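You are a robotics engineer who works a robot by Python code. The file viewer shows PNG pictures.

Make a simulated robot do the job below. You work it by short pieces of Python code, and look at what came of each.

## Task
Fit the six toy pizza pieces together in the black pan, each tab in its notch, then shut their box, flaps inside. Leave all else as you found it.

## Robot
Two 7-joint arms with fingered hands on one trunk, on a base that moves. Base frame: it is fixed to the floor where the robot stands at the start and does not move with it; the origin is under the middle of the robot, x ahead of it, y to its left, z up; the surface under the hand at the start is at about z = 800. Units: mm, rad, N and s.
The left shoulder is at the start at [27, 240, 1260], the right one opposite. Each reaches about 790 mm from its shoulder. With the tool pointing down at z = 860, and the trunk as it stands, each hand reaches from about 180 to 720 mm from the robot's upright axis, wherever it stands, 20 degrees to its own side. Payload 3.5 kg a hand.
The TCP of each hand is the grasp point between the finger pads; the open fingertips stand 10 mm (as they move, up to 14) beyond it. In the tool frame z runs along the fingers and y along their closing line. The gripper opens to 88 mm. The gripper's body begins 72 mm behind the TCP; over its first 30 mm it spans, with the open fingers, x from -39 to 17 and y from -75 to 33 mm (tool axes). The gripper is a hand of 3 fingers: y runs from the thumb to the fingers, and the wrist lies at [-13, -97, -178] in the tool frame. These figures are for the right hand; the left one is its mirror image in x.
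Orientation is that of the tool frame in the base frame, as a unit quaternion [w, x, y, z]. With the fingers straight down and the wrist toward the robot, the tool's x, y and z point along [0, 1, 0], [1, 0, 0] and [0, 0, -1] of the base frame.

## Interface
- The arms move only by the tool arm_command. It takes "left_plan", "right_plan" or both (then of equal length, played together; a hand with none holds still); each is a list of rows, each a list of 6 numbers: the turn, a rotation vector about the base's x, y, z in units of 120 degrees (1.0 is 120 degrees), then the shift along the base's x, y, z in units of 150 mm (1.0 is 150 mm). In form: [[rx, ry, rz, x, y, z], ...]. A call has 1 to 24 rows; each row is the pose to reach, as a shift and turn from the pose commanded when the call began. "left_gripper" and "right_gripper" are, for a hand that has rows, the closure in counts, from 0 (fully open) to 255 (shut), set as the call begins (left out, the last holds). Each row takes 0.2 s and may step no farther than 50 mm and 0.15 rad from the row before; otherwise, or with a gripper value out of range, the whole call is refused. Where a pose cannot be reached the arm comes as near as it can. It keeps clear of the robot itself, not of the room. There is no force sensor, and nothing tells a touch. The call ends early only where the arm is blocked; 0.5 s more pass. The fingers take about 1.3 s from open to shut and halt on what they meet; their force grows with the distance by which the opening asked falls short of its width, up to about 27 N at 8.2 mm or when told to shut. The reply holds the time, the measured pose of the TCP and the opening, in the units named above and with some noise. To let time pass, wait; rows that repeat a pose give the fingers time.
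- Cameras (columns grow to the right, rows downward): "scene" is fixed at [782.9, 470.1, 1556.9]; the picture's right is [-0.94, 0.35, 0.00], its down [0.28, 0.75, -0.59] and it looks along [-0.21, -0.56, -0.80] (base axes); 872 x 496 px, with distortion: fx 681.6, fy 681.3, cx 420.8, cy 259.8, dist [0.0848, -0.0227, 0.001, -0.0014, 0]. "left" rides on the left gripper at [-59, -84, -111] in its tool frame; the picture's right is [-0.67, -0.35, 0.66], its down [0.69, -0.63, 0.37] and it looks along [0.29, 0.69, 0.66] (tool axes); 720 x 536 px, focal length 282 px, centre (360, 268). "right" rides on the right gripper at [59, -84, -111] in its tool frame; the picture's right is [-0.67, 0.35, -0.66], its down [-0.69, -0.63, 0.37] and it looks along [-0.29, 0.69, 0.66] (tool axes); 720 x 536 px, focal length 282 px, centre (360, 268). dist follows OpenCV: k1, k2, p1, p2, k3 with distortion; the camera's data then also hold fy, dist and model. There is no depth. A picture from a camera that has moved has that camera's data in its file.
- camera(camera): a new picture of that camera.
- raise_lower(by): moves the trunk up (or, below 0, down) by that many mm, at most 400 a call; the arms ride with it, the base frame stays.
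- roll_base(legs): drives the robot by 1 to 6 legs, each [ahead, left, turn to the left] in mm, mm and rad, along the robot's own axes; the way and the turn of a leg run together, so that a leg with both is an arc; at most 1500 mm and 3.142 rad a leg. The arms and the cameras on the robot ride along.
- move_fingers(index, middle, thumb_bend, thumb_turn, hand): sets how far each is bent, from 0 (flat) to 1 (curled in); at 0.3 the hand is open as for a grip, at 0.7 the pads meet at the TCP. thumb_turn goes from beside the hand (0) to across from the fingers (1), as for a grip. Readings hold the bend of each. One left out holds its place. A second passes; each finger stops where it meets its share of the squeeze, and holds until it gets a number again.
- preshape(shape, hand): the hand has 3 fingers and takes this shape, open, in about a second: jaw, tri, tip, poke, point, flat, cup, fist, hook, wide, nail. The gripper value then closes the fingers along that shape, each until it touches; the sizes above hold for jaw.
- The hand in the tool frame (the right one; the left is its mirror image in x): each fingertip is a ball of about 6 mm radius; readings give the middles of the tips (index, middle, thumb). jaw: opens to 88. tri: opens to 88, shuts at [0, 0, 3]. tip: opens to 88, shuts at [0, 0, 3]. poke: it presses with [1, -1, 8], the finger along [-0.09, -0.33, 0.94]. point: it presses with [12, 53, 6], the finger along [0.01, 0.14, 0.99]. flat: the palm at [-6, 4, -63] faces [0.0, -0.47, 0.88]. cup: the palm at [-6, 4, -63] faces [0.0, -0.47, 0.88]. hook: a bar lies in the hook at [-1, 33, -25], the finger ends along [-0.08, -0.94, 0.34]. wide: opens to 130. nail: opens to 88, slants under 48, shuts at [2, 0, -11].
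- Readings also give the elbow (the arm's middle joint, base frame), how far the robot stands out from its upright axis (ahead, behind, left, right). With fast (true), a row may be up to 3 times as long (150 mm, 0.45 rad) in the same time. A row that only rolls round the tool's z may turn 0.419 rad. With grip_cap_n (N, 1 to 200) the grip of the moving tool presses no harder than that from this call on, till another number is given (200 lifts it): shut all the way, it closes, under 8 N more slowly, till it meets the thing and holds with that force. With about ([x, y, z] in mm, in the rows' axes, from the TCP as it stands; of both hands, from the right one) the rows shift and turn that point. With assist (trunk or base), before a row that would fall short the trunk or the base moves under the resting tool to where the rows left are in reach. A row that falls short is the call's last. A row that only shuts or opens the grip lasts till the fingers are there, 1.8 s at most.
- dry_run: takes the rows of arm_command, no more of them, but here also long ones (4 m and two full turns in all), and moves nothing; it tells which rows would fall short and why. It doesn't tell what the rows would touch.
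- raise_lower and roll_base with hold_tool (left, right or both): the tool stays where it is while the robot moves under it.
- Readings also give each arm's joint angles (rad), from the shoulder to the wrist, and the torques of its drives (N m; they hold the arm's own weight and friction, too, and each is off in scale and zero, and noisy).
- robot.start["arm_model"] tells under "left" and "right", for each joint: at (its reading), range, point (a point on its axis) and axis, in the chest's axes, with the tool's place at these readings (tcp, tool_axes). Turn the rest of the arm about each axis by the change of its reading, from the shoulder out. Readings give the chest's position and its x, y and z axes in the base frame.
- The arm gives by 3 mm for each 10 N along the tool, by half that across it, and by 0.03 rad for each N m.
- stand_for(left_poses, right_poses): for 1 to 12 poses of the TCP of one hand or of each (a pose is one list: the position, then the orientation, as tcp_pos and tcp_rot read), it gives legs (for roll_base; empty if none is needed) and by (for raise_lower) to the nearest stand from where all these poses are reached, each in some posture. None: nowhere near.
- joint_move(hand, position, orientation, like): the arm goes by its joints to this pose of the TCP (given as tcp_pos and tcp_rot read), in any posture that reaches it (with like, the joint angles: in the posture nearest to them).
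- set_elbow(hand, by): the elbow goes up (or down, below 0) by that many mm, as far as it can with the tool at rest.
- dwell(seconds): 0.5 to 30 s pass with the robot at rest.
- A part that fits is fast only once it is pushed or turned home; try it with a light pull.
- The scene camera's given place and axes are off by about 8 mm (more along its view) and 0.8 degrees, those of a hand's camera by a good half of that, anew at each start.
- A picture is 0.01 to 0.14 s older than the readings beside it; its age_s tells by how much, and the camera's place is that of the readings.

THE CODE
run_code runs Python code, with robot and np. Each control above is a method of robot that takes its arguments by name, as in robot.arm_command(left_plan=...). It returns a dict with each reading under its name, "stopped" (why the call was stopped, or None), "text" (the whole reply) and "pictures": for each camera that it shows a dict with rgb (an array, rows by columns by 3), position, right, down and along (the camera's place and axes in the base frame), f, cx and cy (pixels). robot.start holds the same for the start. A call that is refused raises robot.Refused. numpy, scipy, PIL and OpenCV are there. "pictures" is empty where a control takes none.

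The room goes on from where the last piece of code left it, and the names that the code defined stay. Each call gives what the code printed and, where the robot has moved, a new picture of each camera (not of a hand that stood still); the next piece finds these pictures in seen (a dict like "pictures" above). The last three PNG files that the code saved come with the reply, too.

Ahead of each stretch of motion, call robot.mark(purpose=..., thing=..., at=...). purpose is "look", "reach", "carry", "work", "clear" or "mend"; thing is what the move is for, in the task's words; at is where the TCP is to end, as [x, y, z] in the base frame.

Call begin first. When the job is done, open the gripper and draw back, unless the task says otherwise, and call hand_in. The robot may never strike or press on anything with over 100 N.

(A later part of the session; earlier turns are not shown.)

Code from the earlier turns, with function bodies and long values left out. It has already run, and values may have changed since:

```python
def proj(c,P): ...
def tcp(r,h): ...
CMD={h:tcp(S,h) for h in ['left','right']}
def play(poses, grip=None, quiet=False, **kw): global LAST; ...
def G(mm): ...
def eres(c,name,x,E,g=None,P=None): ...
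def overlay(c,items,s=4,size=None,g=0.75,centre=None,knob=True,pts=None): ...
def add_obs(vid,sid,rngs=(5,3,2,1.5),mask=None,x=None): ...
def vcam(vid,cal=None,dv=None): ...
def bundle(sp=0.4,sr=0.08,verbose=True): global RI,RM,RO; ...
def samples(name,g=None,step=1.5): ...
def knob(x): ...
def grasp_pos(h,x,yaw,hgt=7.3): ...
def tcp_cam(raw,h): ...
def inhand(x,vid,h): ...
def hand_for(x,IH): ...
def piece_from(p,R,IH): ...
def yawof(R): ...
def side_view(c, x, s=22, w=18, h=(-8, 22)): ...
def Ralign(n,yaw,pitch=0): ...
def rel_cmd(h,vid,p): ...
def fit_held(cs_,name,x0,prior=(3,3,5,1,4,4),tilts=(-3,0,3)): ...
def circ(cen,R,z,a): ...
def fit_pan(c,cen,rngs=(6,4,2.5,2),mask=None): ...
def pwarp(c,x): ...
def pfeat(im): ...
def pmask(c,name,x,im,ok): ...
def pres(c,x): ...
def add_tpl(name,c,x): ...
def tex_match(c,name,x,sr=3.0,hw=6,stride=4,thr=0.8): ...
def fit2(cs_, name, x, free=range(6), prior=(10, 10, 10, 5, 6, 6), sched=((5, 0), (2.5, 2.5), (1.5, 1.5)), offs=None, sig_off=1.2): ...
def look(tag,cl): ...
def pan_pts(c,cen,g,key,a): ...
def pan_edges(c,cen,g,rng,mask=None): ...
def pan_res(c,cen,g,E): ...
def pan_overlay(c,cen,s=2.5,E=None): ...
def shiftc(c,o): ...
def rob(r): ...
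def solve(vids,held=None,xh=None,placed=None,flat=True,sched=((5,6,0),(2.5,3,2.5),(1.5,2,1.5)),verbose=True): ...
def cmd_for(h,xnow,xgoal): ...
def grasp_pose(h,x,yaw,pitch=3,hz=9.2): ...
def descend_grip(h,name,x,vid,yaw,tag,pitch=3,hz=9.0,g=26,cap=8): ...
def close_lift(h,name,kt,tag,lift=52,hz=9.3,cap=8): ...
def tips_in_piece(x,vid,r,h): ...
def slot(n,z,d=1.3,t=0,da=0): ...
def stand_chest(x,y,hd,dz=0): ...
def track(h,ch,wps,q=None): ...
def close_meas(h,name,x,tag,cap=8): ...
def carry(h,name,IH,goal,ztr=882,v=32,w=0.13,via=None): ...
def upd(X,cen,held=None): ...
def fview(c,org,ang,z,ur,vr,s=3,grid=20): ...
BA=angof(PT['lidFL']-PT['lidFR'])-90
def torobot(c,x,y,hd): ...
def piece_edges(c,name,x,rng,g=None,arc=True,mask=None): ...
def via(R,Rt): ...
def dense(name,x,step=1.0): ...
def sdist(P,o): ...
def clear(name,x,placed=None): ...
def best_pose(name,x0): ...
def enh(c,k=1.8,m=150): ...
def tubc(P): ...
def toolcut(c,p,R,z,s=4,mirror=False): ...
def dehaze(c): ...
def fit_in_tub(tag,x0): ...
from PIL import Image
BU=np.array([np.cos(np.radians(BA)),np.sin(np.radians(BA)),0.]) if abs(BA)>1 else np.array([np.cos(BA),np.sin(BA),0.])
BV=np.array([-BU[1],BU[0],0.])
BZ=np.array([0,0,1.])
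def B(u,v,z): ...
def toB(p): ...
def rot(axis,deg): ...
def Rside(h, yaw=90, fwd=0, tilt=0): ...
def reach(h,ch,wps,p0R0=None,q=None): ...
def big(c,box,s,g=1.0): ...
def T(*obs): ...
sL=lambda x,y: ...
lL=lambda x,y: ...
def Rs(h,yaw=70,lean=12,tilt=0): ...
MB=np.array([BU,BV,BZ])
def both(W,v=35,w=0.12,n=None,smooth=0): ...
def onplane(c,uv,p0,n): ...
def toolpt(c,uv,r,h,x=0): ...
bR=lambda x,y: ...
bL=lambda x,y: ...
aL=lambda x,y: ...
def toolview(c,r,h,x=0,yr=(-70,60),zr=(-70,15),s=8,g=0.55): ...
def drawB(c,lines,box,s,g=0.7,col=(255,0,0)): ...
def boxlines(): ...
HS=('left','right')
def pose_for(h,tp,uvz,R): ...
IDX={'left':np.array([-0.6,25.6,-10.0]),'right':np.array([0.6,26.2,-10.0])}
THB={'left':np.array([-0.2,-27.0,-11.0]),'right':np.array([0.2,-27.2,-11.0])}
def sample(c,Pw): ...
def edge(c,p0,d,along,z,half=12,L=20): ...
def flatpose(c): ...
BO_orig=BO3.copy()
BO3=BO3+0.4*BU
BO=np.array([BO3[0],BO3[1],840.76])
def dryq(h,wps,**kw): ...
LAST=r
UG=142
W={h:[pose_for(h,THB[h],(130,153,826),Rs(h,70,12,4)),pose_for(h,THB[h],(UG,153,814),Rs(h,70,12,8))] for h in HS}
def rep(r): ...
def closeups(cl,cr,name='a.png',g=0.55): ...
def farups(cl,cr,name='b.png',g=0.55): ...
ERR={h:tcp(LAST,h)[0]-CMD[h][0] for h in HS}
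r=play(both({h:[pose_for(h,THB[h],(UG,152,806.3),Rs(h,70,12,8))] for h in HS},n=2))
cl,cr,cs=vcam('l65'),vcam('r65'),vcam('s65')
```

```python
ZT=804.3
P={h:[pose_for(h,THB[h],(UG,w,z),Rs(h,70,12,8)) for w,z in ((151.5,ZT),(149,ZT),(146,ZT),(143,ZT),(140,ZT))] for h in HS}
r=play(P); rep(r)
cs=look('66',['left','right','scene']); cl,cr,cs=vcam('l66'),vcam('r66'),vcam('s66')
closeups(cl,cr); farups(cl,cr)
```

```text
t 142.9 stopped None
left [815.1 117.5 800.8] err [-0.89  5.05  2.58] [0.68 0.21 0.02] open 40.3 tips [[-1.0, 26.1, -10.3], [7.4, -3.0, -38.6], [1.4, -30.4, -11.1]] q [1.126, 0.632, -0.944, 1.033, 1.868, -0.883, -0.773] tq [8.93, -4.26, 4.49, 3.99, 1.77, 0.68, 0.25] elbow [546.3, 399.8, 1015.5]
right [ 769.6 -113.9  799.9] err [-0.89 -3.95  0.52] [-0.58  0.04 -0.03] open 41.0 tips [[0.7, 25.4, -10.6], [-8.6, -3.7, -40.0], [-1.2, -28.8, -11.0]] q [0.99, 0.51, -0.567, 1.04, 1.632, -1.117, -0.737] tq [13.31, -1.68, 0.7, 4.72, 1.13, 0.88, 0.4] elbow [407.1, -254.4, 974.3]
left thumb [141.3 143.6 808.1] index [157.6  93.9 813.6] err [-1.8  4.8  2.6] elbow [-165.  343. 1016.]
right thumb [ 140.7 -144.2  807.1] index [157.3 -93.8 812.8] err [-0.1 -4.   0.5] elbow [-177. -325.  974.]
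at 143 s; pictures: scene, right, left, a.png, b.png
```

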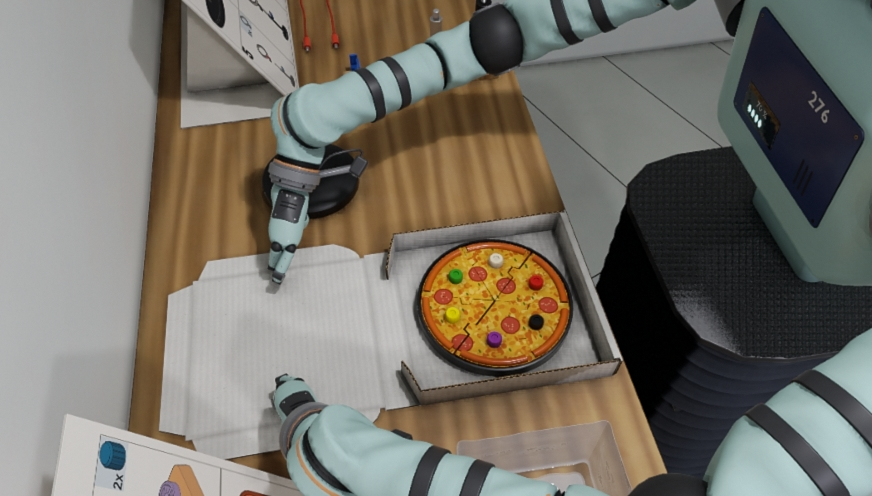

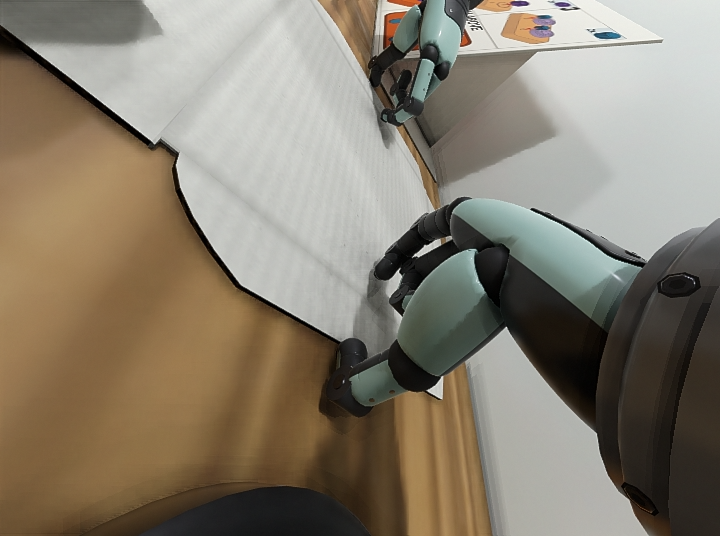

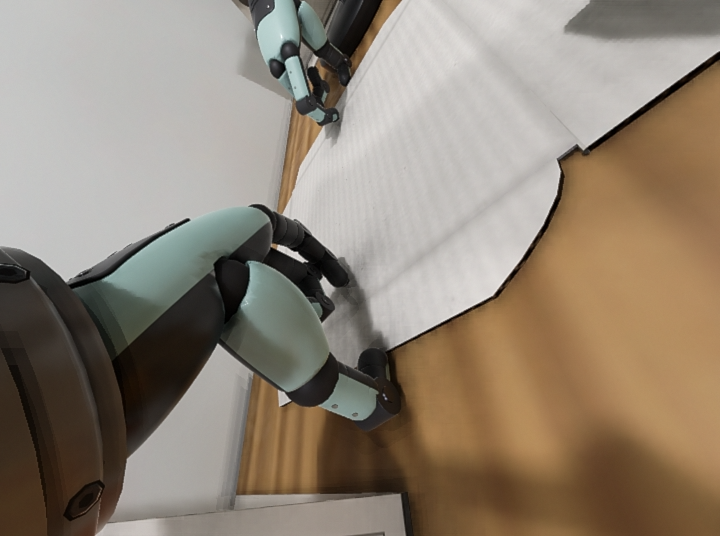

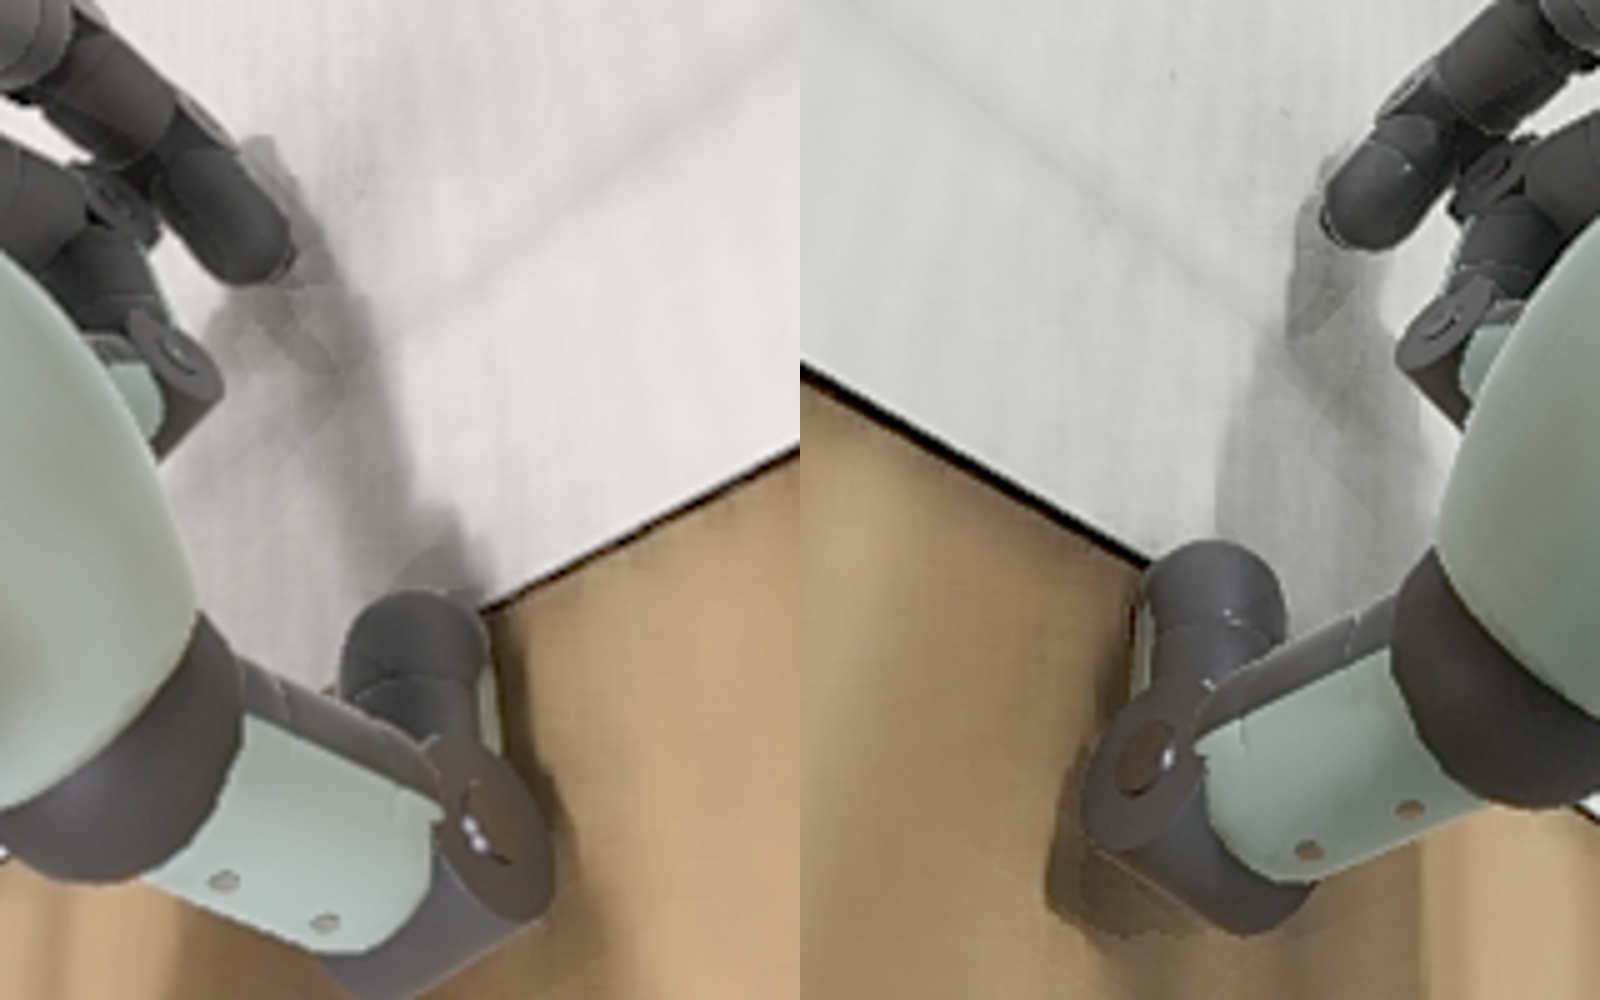

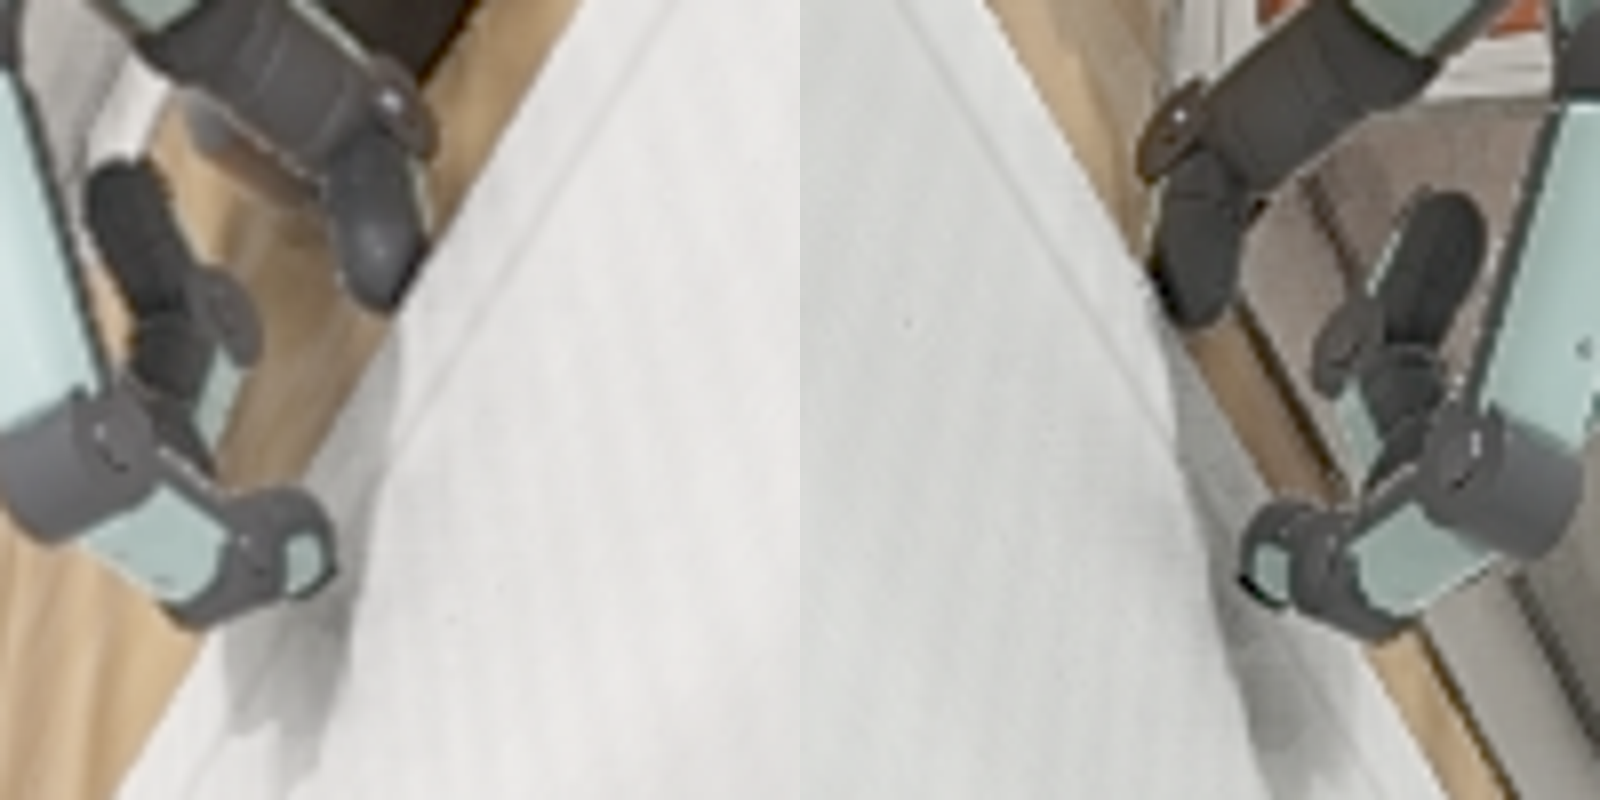

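```python
def arc(phi,rho): 
    a=np.radians(phi); return (110.5+5.4+(31-rho)*np.cos(a),807.5+(31-rho)*np.sin(a))
P={h:[pose_for(h,THB[h],(UG,)+arc(phi,rho),Rs(h,70,12,8)) for phi,rho in ((0,7),(6,7),(14,7),(23,6.5),(32,6))] for h in HS}
r=play(P); rep(r)
cs=look('67',['left','right','scene']); cl,cr,cs=vcam('l67'),vcam('r67'),vcam('s67')
closeups(cl,cr); farups(cl,cr)
```

```text
t 144.4 stopped None
left [817.6 119.  812.6] err [ 2.16  9.4  -2.07] [ 0.7   0.09 -0.08] open 40.5 tips [[-1.0, 26.1, -10.3], [7.4, -3.0, -38.6], [-1.8, -28.9, -9.9]] q [1.136, 0.661, -0.944, 1.079, 1.864, -0.899, -0.735] tq [12.9, -13.0, 7.94, 7.68, 4.53, 2.09, 0.56] elbow [547.0, 408.7, 1024.8]
right [ 771.4 -115.8  811.4] err [ 0.36 -8.69 -4.43] [-0.7   0.18  0.32] open 41.5 tips [[0.7, 25.4, -10.6], [-8.6, -3.7, -40.0], [1.0, -28.2, -10.0]] q [0.998, 0.531, -0.567, 1.077, 1.637, -1.143, -0.698] tq [17.95, -10.41, 1.76, 9.55, 3.25, 2.7, 0.88] elbow [404.3, -257.7, 981.9]
left thumb [143.5 145.6 819.9] index [159.7  95.8 825.4] err [ 0.3  9.6 -2.1] elbow [-166.  352. 1025.]
right thumb [ 143.  -145.8  818.6] index [159.3 -95.2 824.2] err [ 2.  -8.5 -4.4] elbow [-179. -329.  982.]
at 144 s; pictures: scene, right, left, a.png, b.png
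```

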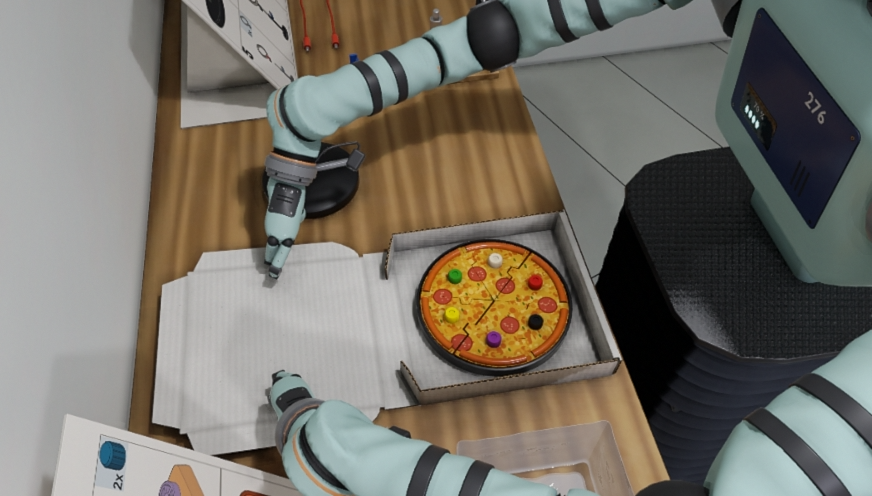

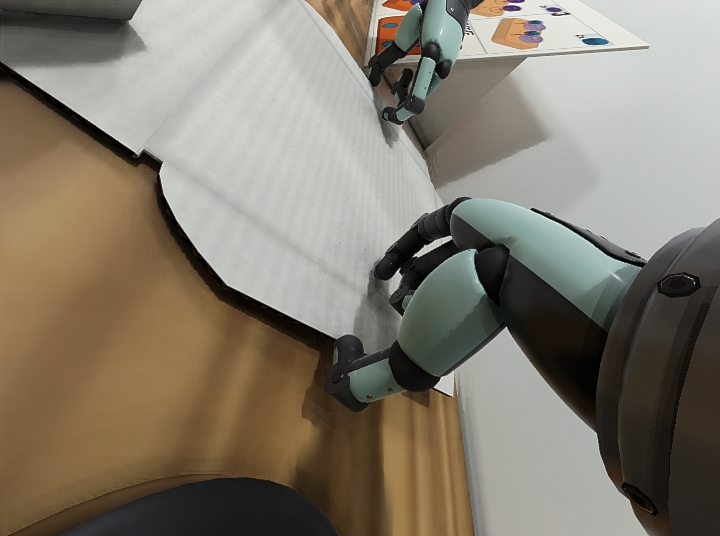

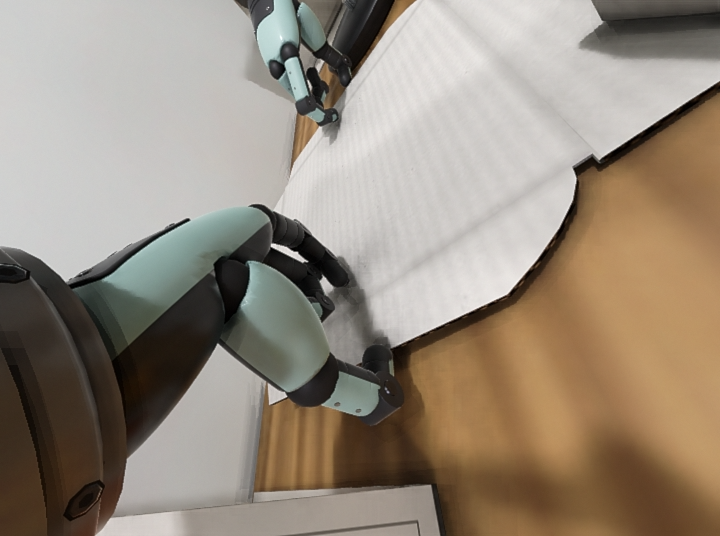

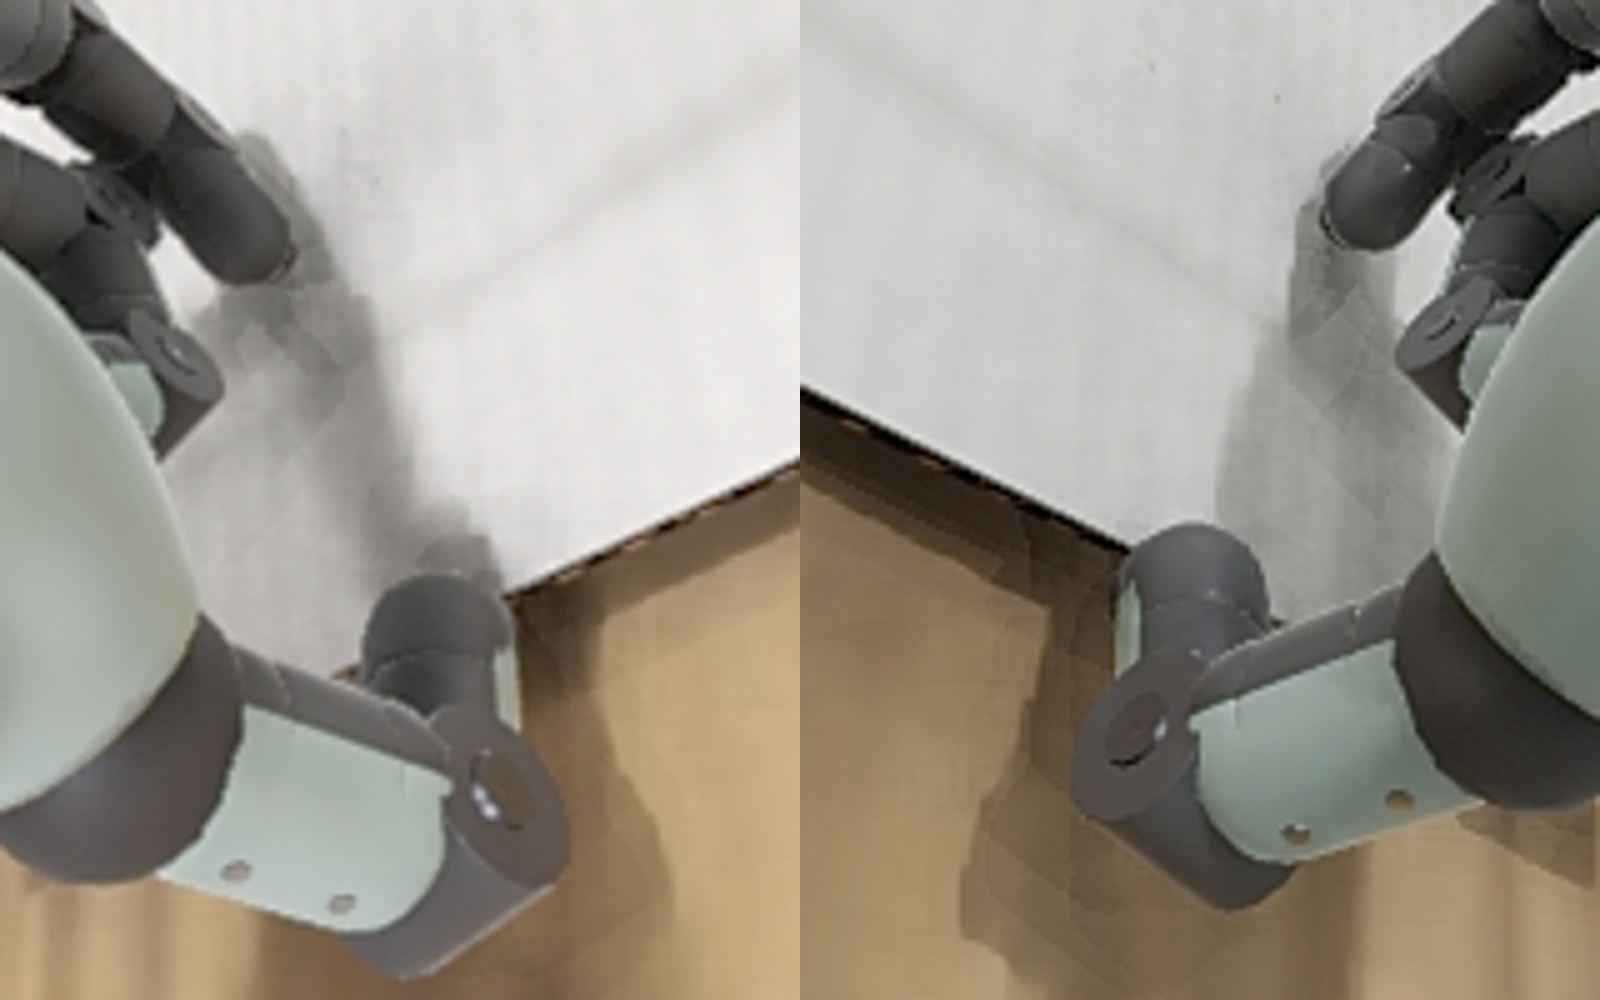

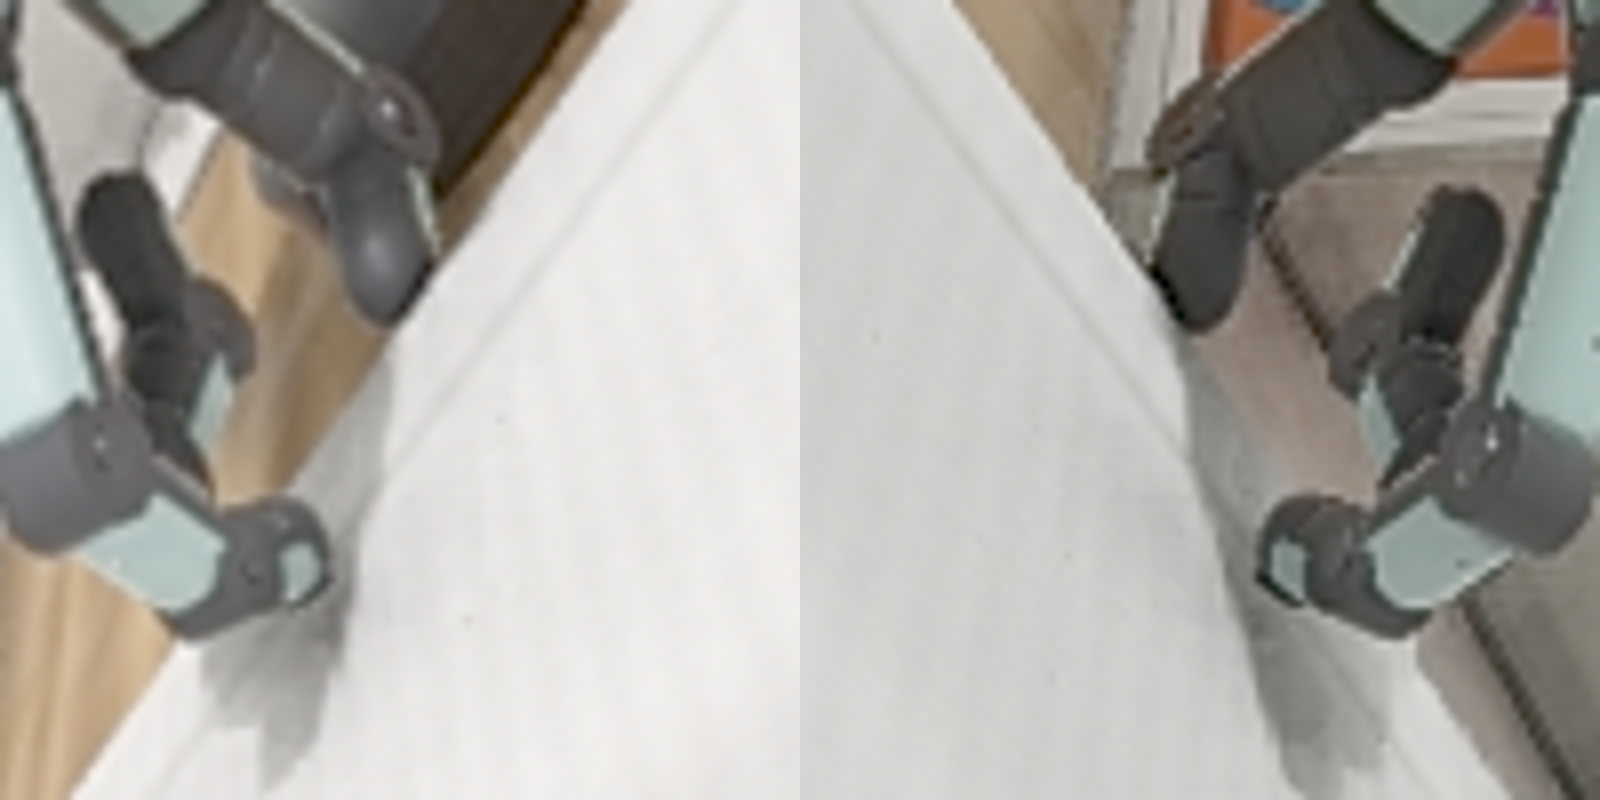

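```python
def arc2(phi,rho,tilt):
    a=np.radians(phi); d=np.radians(8-tilt)
    ow=5.4*np.cos(d)-5*np.sin(d); oz=5.4*np.sin(d)+5*np.cos(d)
    return (110.5+(31-rho)*np.cos(a)+ow,802.5+(31-rho)*np.sin(a)+oz)
S=[(29,6,4),(27,6,-1),(27,6,-6),(36,5.5,-11),(48,5,-15)]
P={h:[pose_for(h,THB[h],(UG,)+arc2(*s),Rs(h,70,12,s[2])) for s in S] for h in HS}
for p,R in P['left']: print(toB(p+ERR['left']+R@THB['left']).round(1),toB(p+ERR['left']+R@IDX['left']).round(1))
r=play(P); rep(r)
cs=look('68',['left','right','scene']); cl,cr,cs=vcam('l68'),vcam('r68'),vcam('s68')
closeups(cl,cr); farups(cl,cr)
```

```text
[142.  137.4 820. ] [159.1  87.7 822.5]
[142.  137.3 819.6] [160.   87.9 817.7]
[142.  136.8 820. ] [160.8  88.1 813.6]
[142.  134.6 824. ] [161.4  86.9 813.1]
[142.  130.9 828.5] [161.8  84.3 814.2]
t 145.9 stopped None
left [815.7 109.  810.7] err [ 0.08  0.16 -1.51] [-0.09  0.11  0.15] open 36.6 tips [[-1.1, 25.5, -10.7], [7.4, -3.0, -38.6], [-4.5, -19.9, -14.4]] q [1.358, 0.536, -1.18, 0.948, 1.698, -1.143, -0.3] tq [10.67, 6.47, 6.2, 1.45, -0.14, 0.06, 0.03] elbow [571.0, 346.1, 1058.7]
right [ 772.1 -106.   811.8] err [ 0.59  0.49 -1.49] [ 0.13  0.1  -0.01] open 36.4 tips [[0.6, 26.1, -10.8], [-8.6, -3.7, -40.0], [3.8, -22.0, -14.0]] q [1.203, 0.447, -0.778, 0.956, 1.454, -1.374, -0.3] tq [14.87, 5.87, 2.63, 2.46, 0.08, 0.08, 0.16] elbow [446.4, -221.0, 1020.1]
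left thumb [143.1 130.  827.9] index [163.   83.4 813.6] err [ 0.   0.2 -1.5] elbow [-131.  295. 1059.]
right thumb [ 141.4 -130.6  829. ] index [161.5 -83.3 814.5] err [ 0.5  0.6 -1.5] elbow [-145. -285. 1020.]
at 146 s; pictures: scene, right, left, a.png, b.png
```

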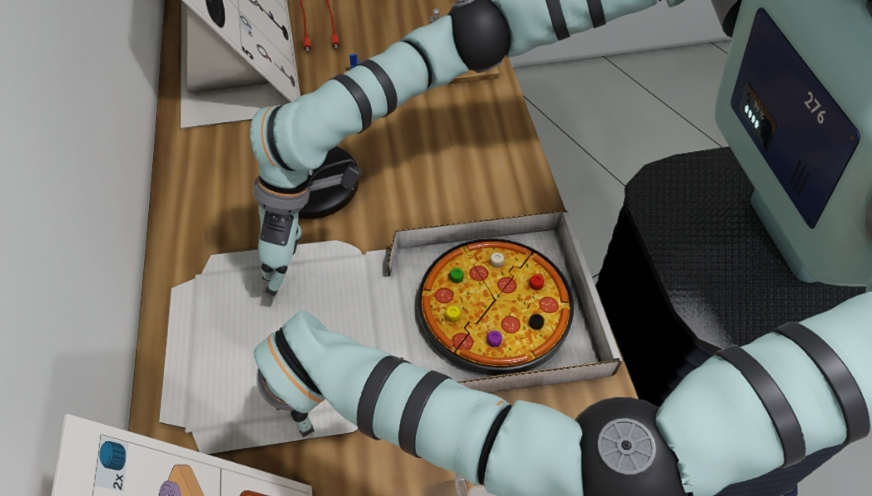

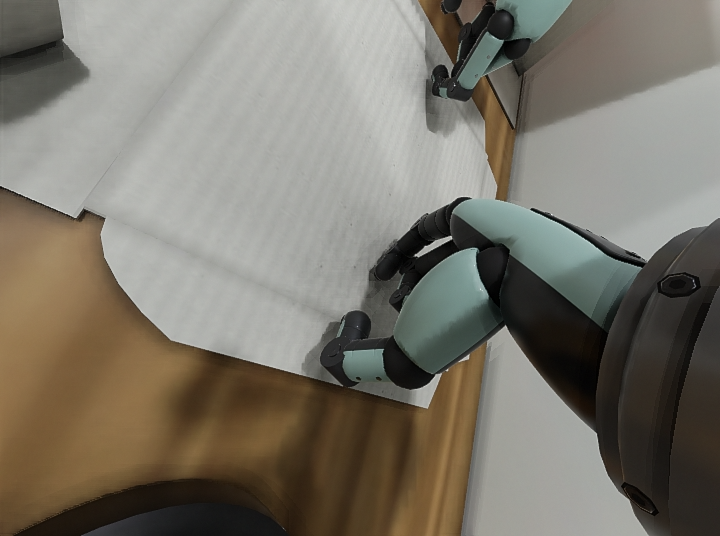

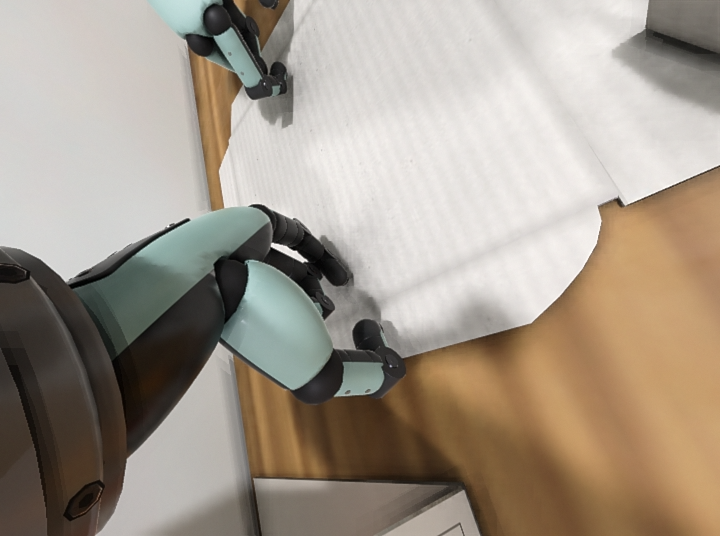

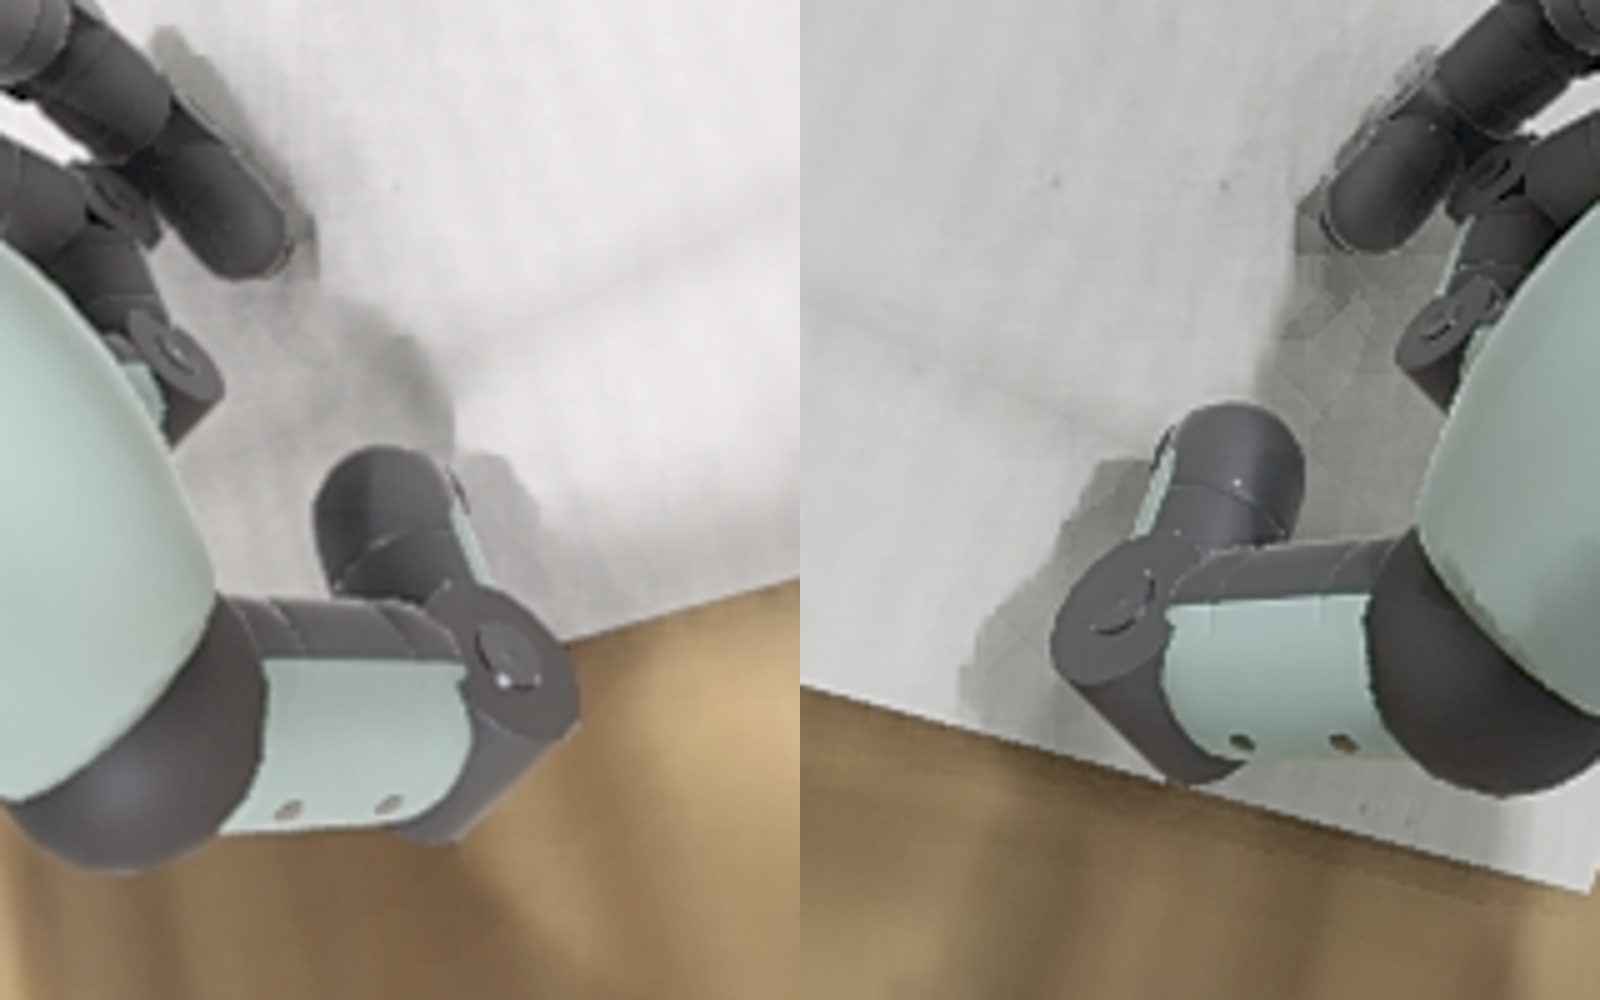

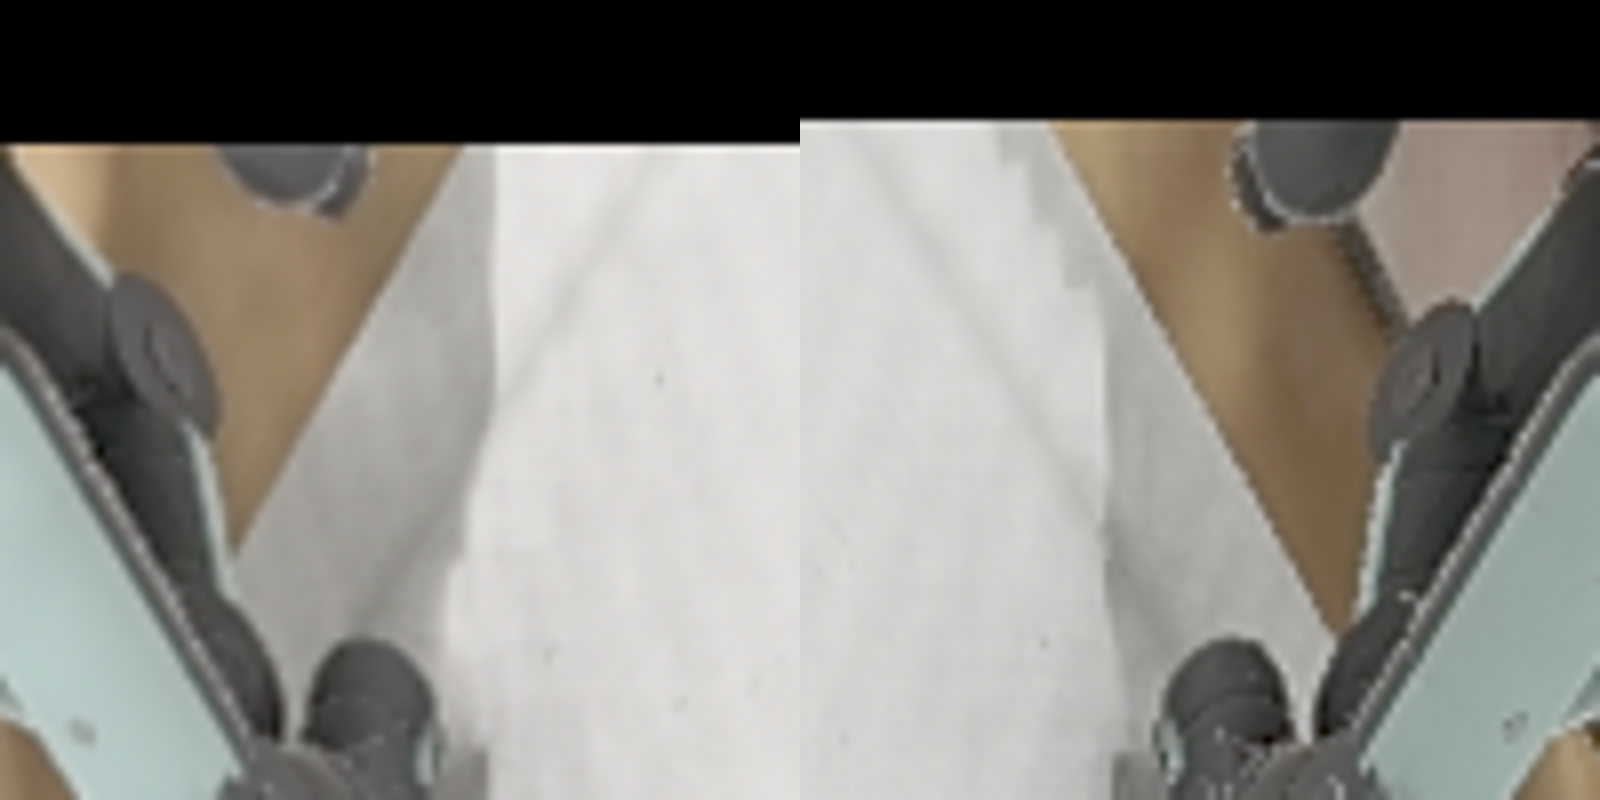

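```python
print(flatpose(cs) if False else [edge(cs,(302,v),(1,0),(0,1),804,half=16) for v in (70,-70)],[edge(cs,(u,-141.5),(0,-1),(1,0),804) for u in (90,215)],[edge(cs,(u,141.5),(0,1),(1,0),804) for u in (160,200)])
Image.fromarray(fview(cs,BO,BA,804,(-280,320),(-170,170),s=2)).save('a.png')
```

```text
[0.25, -2.5] [7.0, 8.75] [-8.0, -9.25]
at 146 s; pictures: a.png
```

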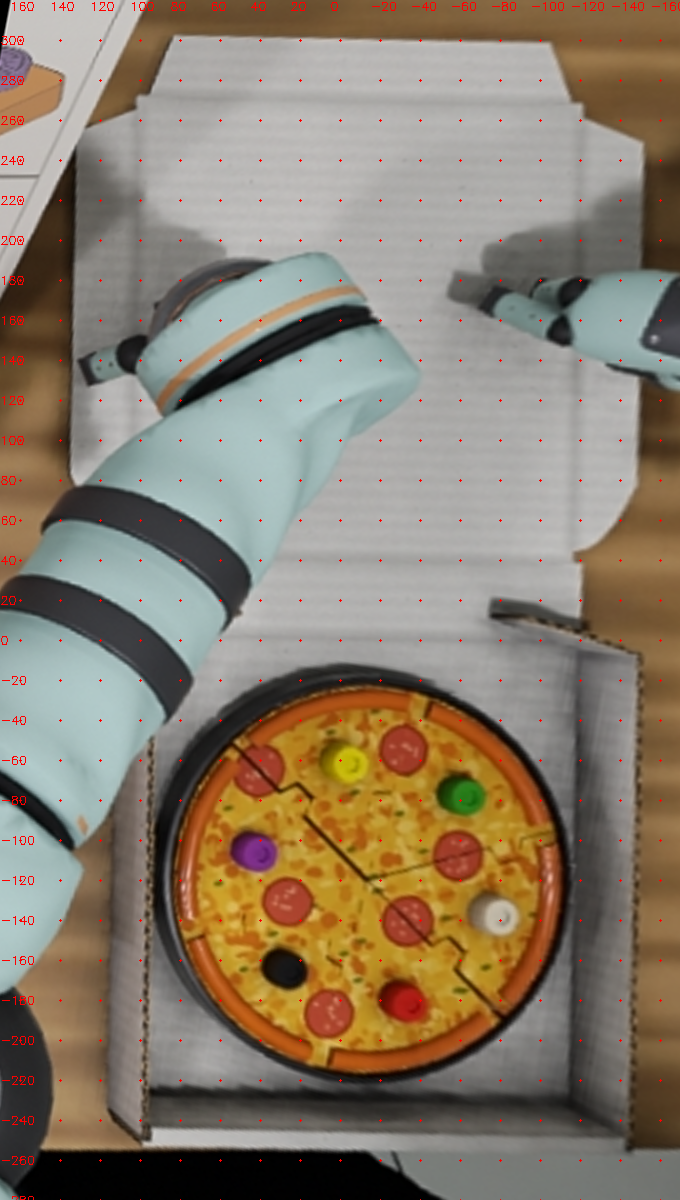

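```python
def shiftB(du,dv,da):
    global BO3,BO,BU,BV,BA,MB
    BO3=BO3+du*BU+dv*BV; BA=BA+da
    BU=np.array([np.cos(np.radians(BA)),np.sin(np.radians(BA)),0.]); BV=np.array([-BU[1],BU[0],0.]); MB=np.array([BU,BV,BZ])
    BO=np.array([BO3[0],BO3[1],840.76])
shiftB(-1.3,-5.1,-1.05)
print([edge(cs,(302,v),(1,0),(0,1),804,half=10) for v in (70,-70)],[edge(cs,(u,-141.5),(0,-1),(1,0),804,half=8) for u in (92,215,240)],[edge(cs,(u,141.5),(0,1),(1,0),804,half=8) for u in (160,200)])
print(BO3,BA, 'moved from start',toB(BO_orig))
rep(LAST)
```

```text
[0.0, -0.25] [0.0, 0.25, 0.5] [0.25, -0.25]
[640.68  26.39   0.  ] -12.076451011946379 moved from start [9.3  5.27 0.  ]
left thumb [141.9 137.7 827.9] index [162.6  91.5 813.6] err [ 0.   0.2 -1.5] elbow [-135.  298. 1059.]
right thumb [ 145.  -122.9  829. ] index [164.2 -75.2 814.5] err [ 0.5  0.6 -1.5] elbow [-138. -283. 1020.]
at 146 s; pictures: none, as the robot has not moved
```

```python
ERR={'left':np.array([-0.4,0.8,-1.4]),'right':np.array([1.0,0.1,-1.6])}
robot.mark(purpose='mend',thing='box: take the lid by its flap edges again',at=B(150,125,799).round().tolist())
UG=145
W={h:[pose_for(h,THB[h],(UG,146,824),Rs(h,70,12,-2)),pose_for(h,THB[h],(UG,155,813),Rs(h,70,12,8))] for h in HS}
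r=play(both(W,n=5),grip={'left':G(43),'right':G(43)}); rep(r)
```

```text
t 147.3 stopped None
left [820.8 118.1 806.1] err [-0.06 -0.96 -1.36] [0.1  0.1  0.09] open 43.0 tips [[-1.9, 27.4, -10.5], [7.4, -3.0, -38.6], [-1.4, -27.6, -11.8]] q [1.134, 0.641, -0.934, 1.025, 1.908, -0.906, -0.81] tq [9.6, 8.73, 6.64, 2.21, 0.08, 0.23, 0.0] elbow [548.1, 403.1, 1019.5]
right [ 767.6 -132.7  805.7] err [ 2.02 -0.32 -1.99] [-0.3   0.02 -0.27] open 42.5 tips [[0.3, 27.7, -10.3], [-8.6, -3.7, -40.0], [-0.6, -28.1, -11.3]] q [0.965, 0.559, -0.552, 1.096, 1.639, -1.126, -0.705] tq [13.4, 6.8, 2.67, 3.03, 0.17, 0.3, 0.18] elbow [397.3, -267.6, 975.7]
left thumb [145.7 153.3 813.1] index [162.  103.7 819.1] err [ 0.1 -0.9 -1.4] elbow [-169.  349. 1020.]
right thumb [ 146.  -155.1  812.7] index [ 162.7 -104.7  818.7] err [ 2.   0.1 -2. ] elbow [-176. -338.  976.]
at 147 s; pictures: scene, right, left
```

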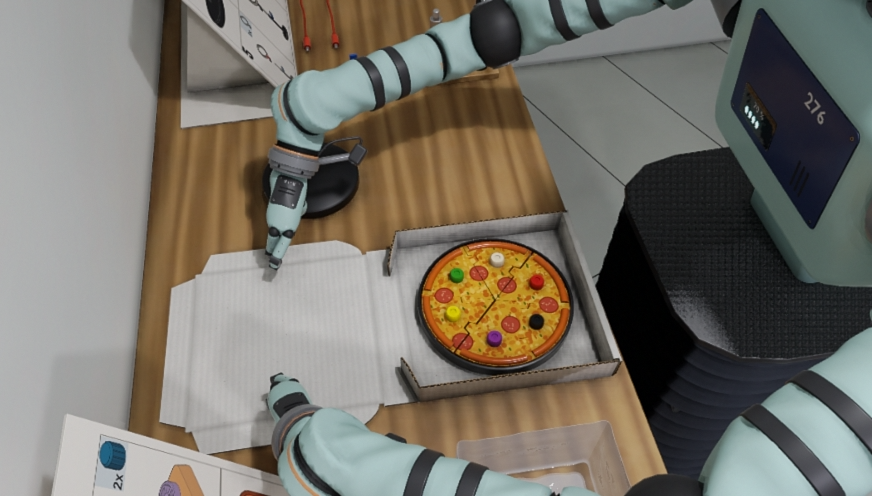

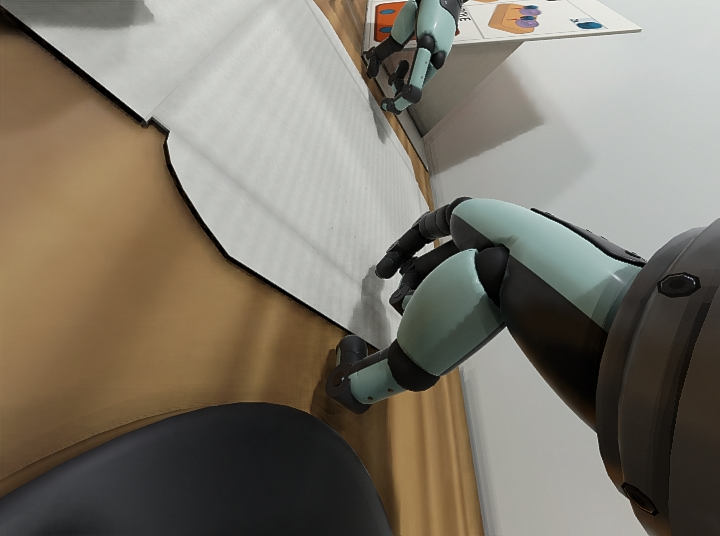

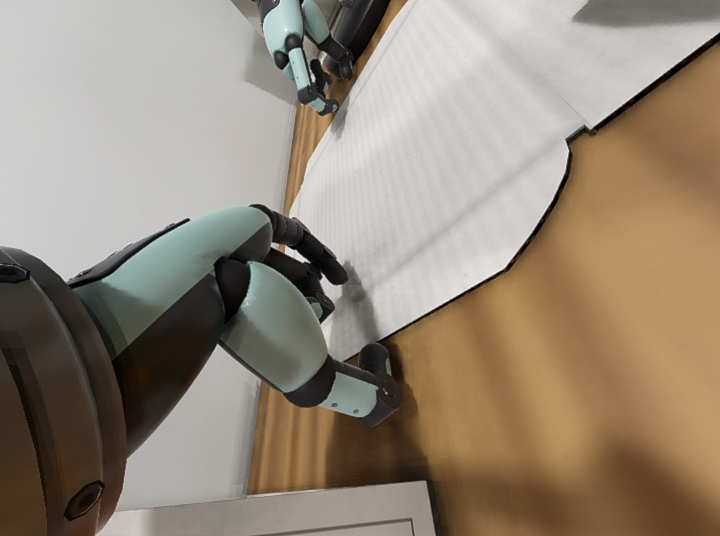

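```python
THB={'left':np.array([-0.3,-28.1,-11.4]),'right':np.array([0.0,-28.2,-11.3])}
IDX={'left':np.array([-0.8,27.5,-10.3]),'right':np.array([0.5,27.7,-10.3])}
def Rf(h,yaw,lean,tilt,fwd): return rot(BV,-fwd)@Rs(h,yaw,lean,tilt)
def lidpt(c,r,n): 
    a=np.radians(c); return 4+r*np.cos(a)-n*np.sin(a), 802.5+r*np.sin(a)+n*np.cos(a)
def swing(h,c,w=139.5):
    tilt=np.interp(c,[0,2,12],[8,9,22]); yaw=np.interp(c,[0,12,40],[70,70,88]); fwd=np.interp(c,[0,12,30,60,95],[0,6,8,12,34])
    rr=np.interp(c,[0,15,60],[141,141,138]); n=np.interp(c,[0,12],[5,3.5])
    u,z=lidpt(c,rr,n)
    return pose_for(h,THB[h],(u,w,z),Rf(h,yaw,12,tilt,fwd))
# rough hand model (tool frame of the right hand): centres and radii
HM=[((0,-45,-20),9),((0,-42,-38),9),((-2,-38,-58),16),((-11,-52,-87),27),((-10,-15,-85),26),((-2,20,-68),17),((-13,-68,-130),46),((-13,-97,-178),48),((59,-84,-111),24),((35,-78,-122),14),((0,42,-19),8),((0,50,-34),9),((-8,4,-27),9),((-8,30,-35),9)]
def spheres(h,p,R,extra=[]):
    m=np.array([-1,1,1]) if h=='left' else np.ones(3)
    return [(p+R@(np.array(c)*m),rad) for c,rad in HM+extra]
def BO0(p):
    a=np.radians(-11.026); d=np.asarray(p)-BO_orig
    return np.array([d[0]*np.cos(a)+d[1]*np.sin(a),-d[0]*np.sin(a)+d[1]*np.cos(a),p[2]])
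def dbox(q,lo,hi): 
    return np.linalg.norm(np.maximum(np.maximum(np.array(lo)-q,q-np.array(hi)),0))
def clear(h,p,R,extra=[]):
    out={}
    for c,rad in spheres(h,p,R,extra):
        q=BO0(c)
        d={'tub':dbox(q,(-180,208,801),(-23,317,913))-rad,'table':q[2]-801-rad}
        s=np.clip((q[0]-126)*0.493+(q[2]-801)*0.87,0,302); cp=np.array([126+s*0.493,np.clip(q[1],190,500),801+s*0.87]); d['card']=np.linalg.norm(q-cp)-rad
        rho=np.hypot(q[0]-91,q[1]+262); d['lamp']=min(np.hypot(max(rho-80,0),max(q[2]-825,0)),np.hypot(max(rho-6,0),max(q[2]-848,0)))-rad
        for k in d: out[k]=min(out.get(k,1e9),d[k])
    return {k:int(round(v)) for k,v in out.items()}
for c in (0,5,12,20,30,45,60,75,90,95):
    print(c,clear('left',*swing('left',c,147)),clear('right',*swing('right',c,147)))
for h in HS: print(dryq(h,[swing(h,c) for c in (0,3,6,12,20,30,40,50,60,70,80,90,95)]))
```

```text
0 {'tub': 49, 'table': 5, 'card': 19, 'lamp': 246} {'tub': 331, 'table': 5, 'card': 264, 'lamp': 8}
5 {'tub': 42, 'table': 15, 'card': 25, 'lamp': 250} {'tub': 330, 'table': 15, 'card': 267, 'lamp': 7}
12 {'tub': 32, 'table': 28, 'card': 28, 'lamp': 259} {'tub': 330, 'table': 28, 'card': 274, 'lamp': 10}
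20 {'tub': 30, 'table': 46, 'card': 35, 'lamp': 261} {'tub': 323, 'table': 47, 'card': 276, 'lamp': 25}
30 {'tub': 27, 'table': 68, 'card': 49, 'lamp': 265} {'tub': 315, 'table': 68, 'card': 282, 'lamp': 45}
45 {'tub': 25, 'table': 96, 'card': 78, 'lamp': 274} {'tub': 306, 'table': 96, 'card': 294, 'lamp': 73}
60 {'tub': 29, 'table': 117, 'card': 112, 'lamp': 285} {'tub': 300, 'table': 117, 'card': 309, 'lamp': 94}
75 {'tub': 27, 'table': 129, 'card': 146, 'lamp': 296} {'tub': 296, 'table': 130, 'card': 328, 'lamp': 110}
90 {'tub': 16, 'table': 128, 'card': 179, 'lamp': 307} {'tub': 294, 'table': 128, 'card': 348, 'lamp': 123}
95 {'tub': 10, 'table': 122, 'card': 189, 'lamp': 311} {'tub': 293, 'table': 122, 'card': 354, 'lamp': 127}
every row is in reach
every row is in reach
at 147 s; pictures: scene
```

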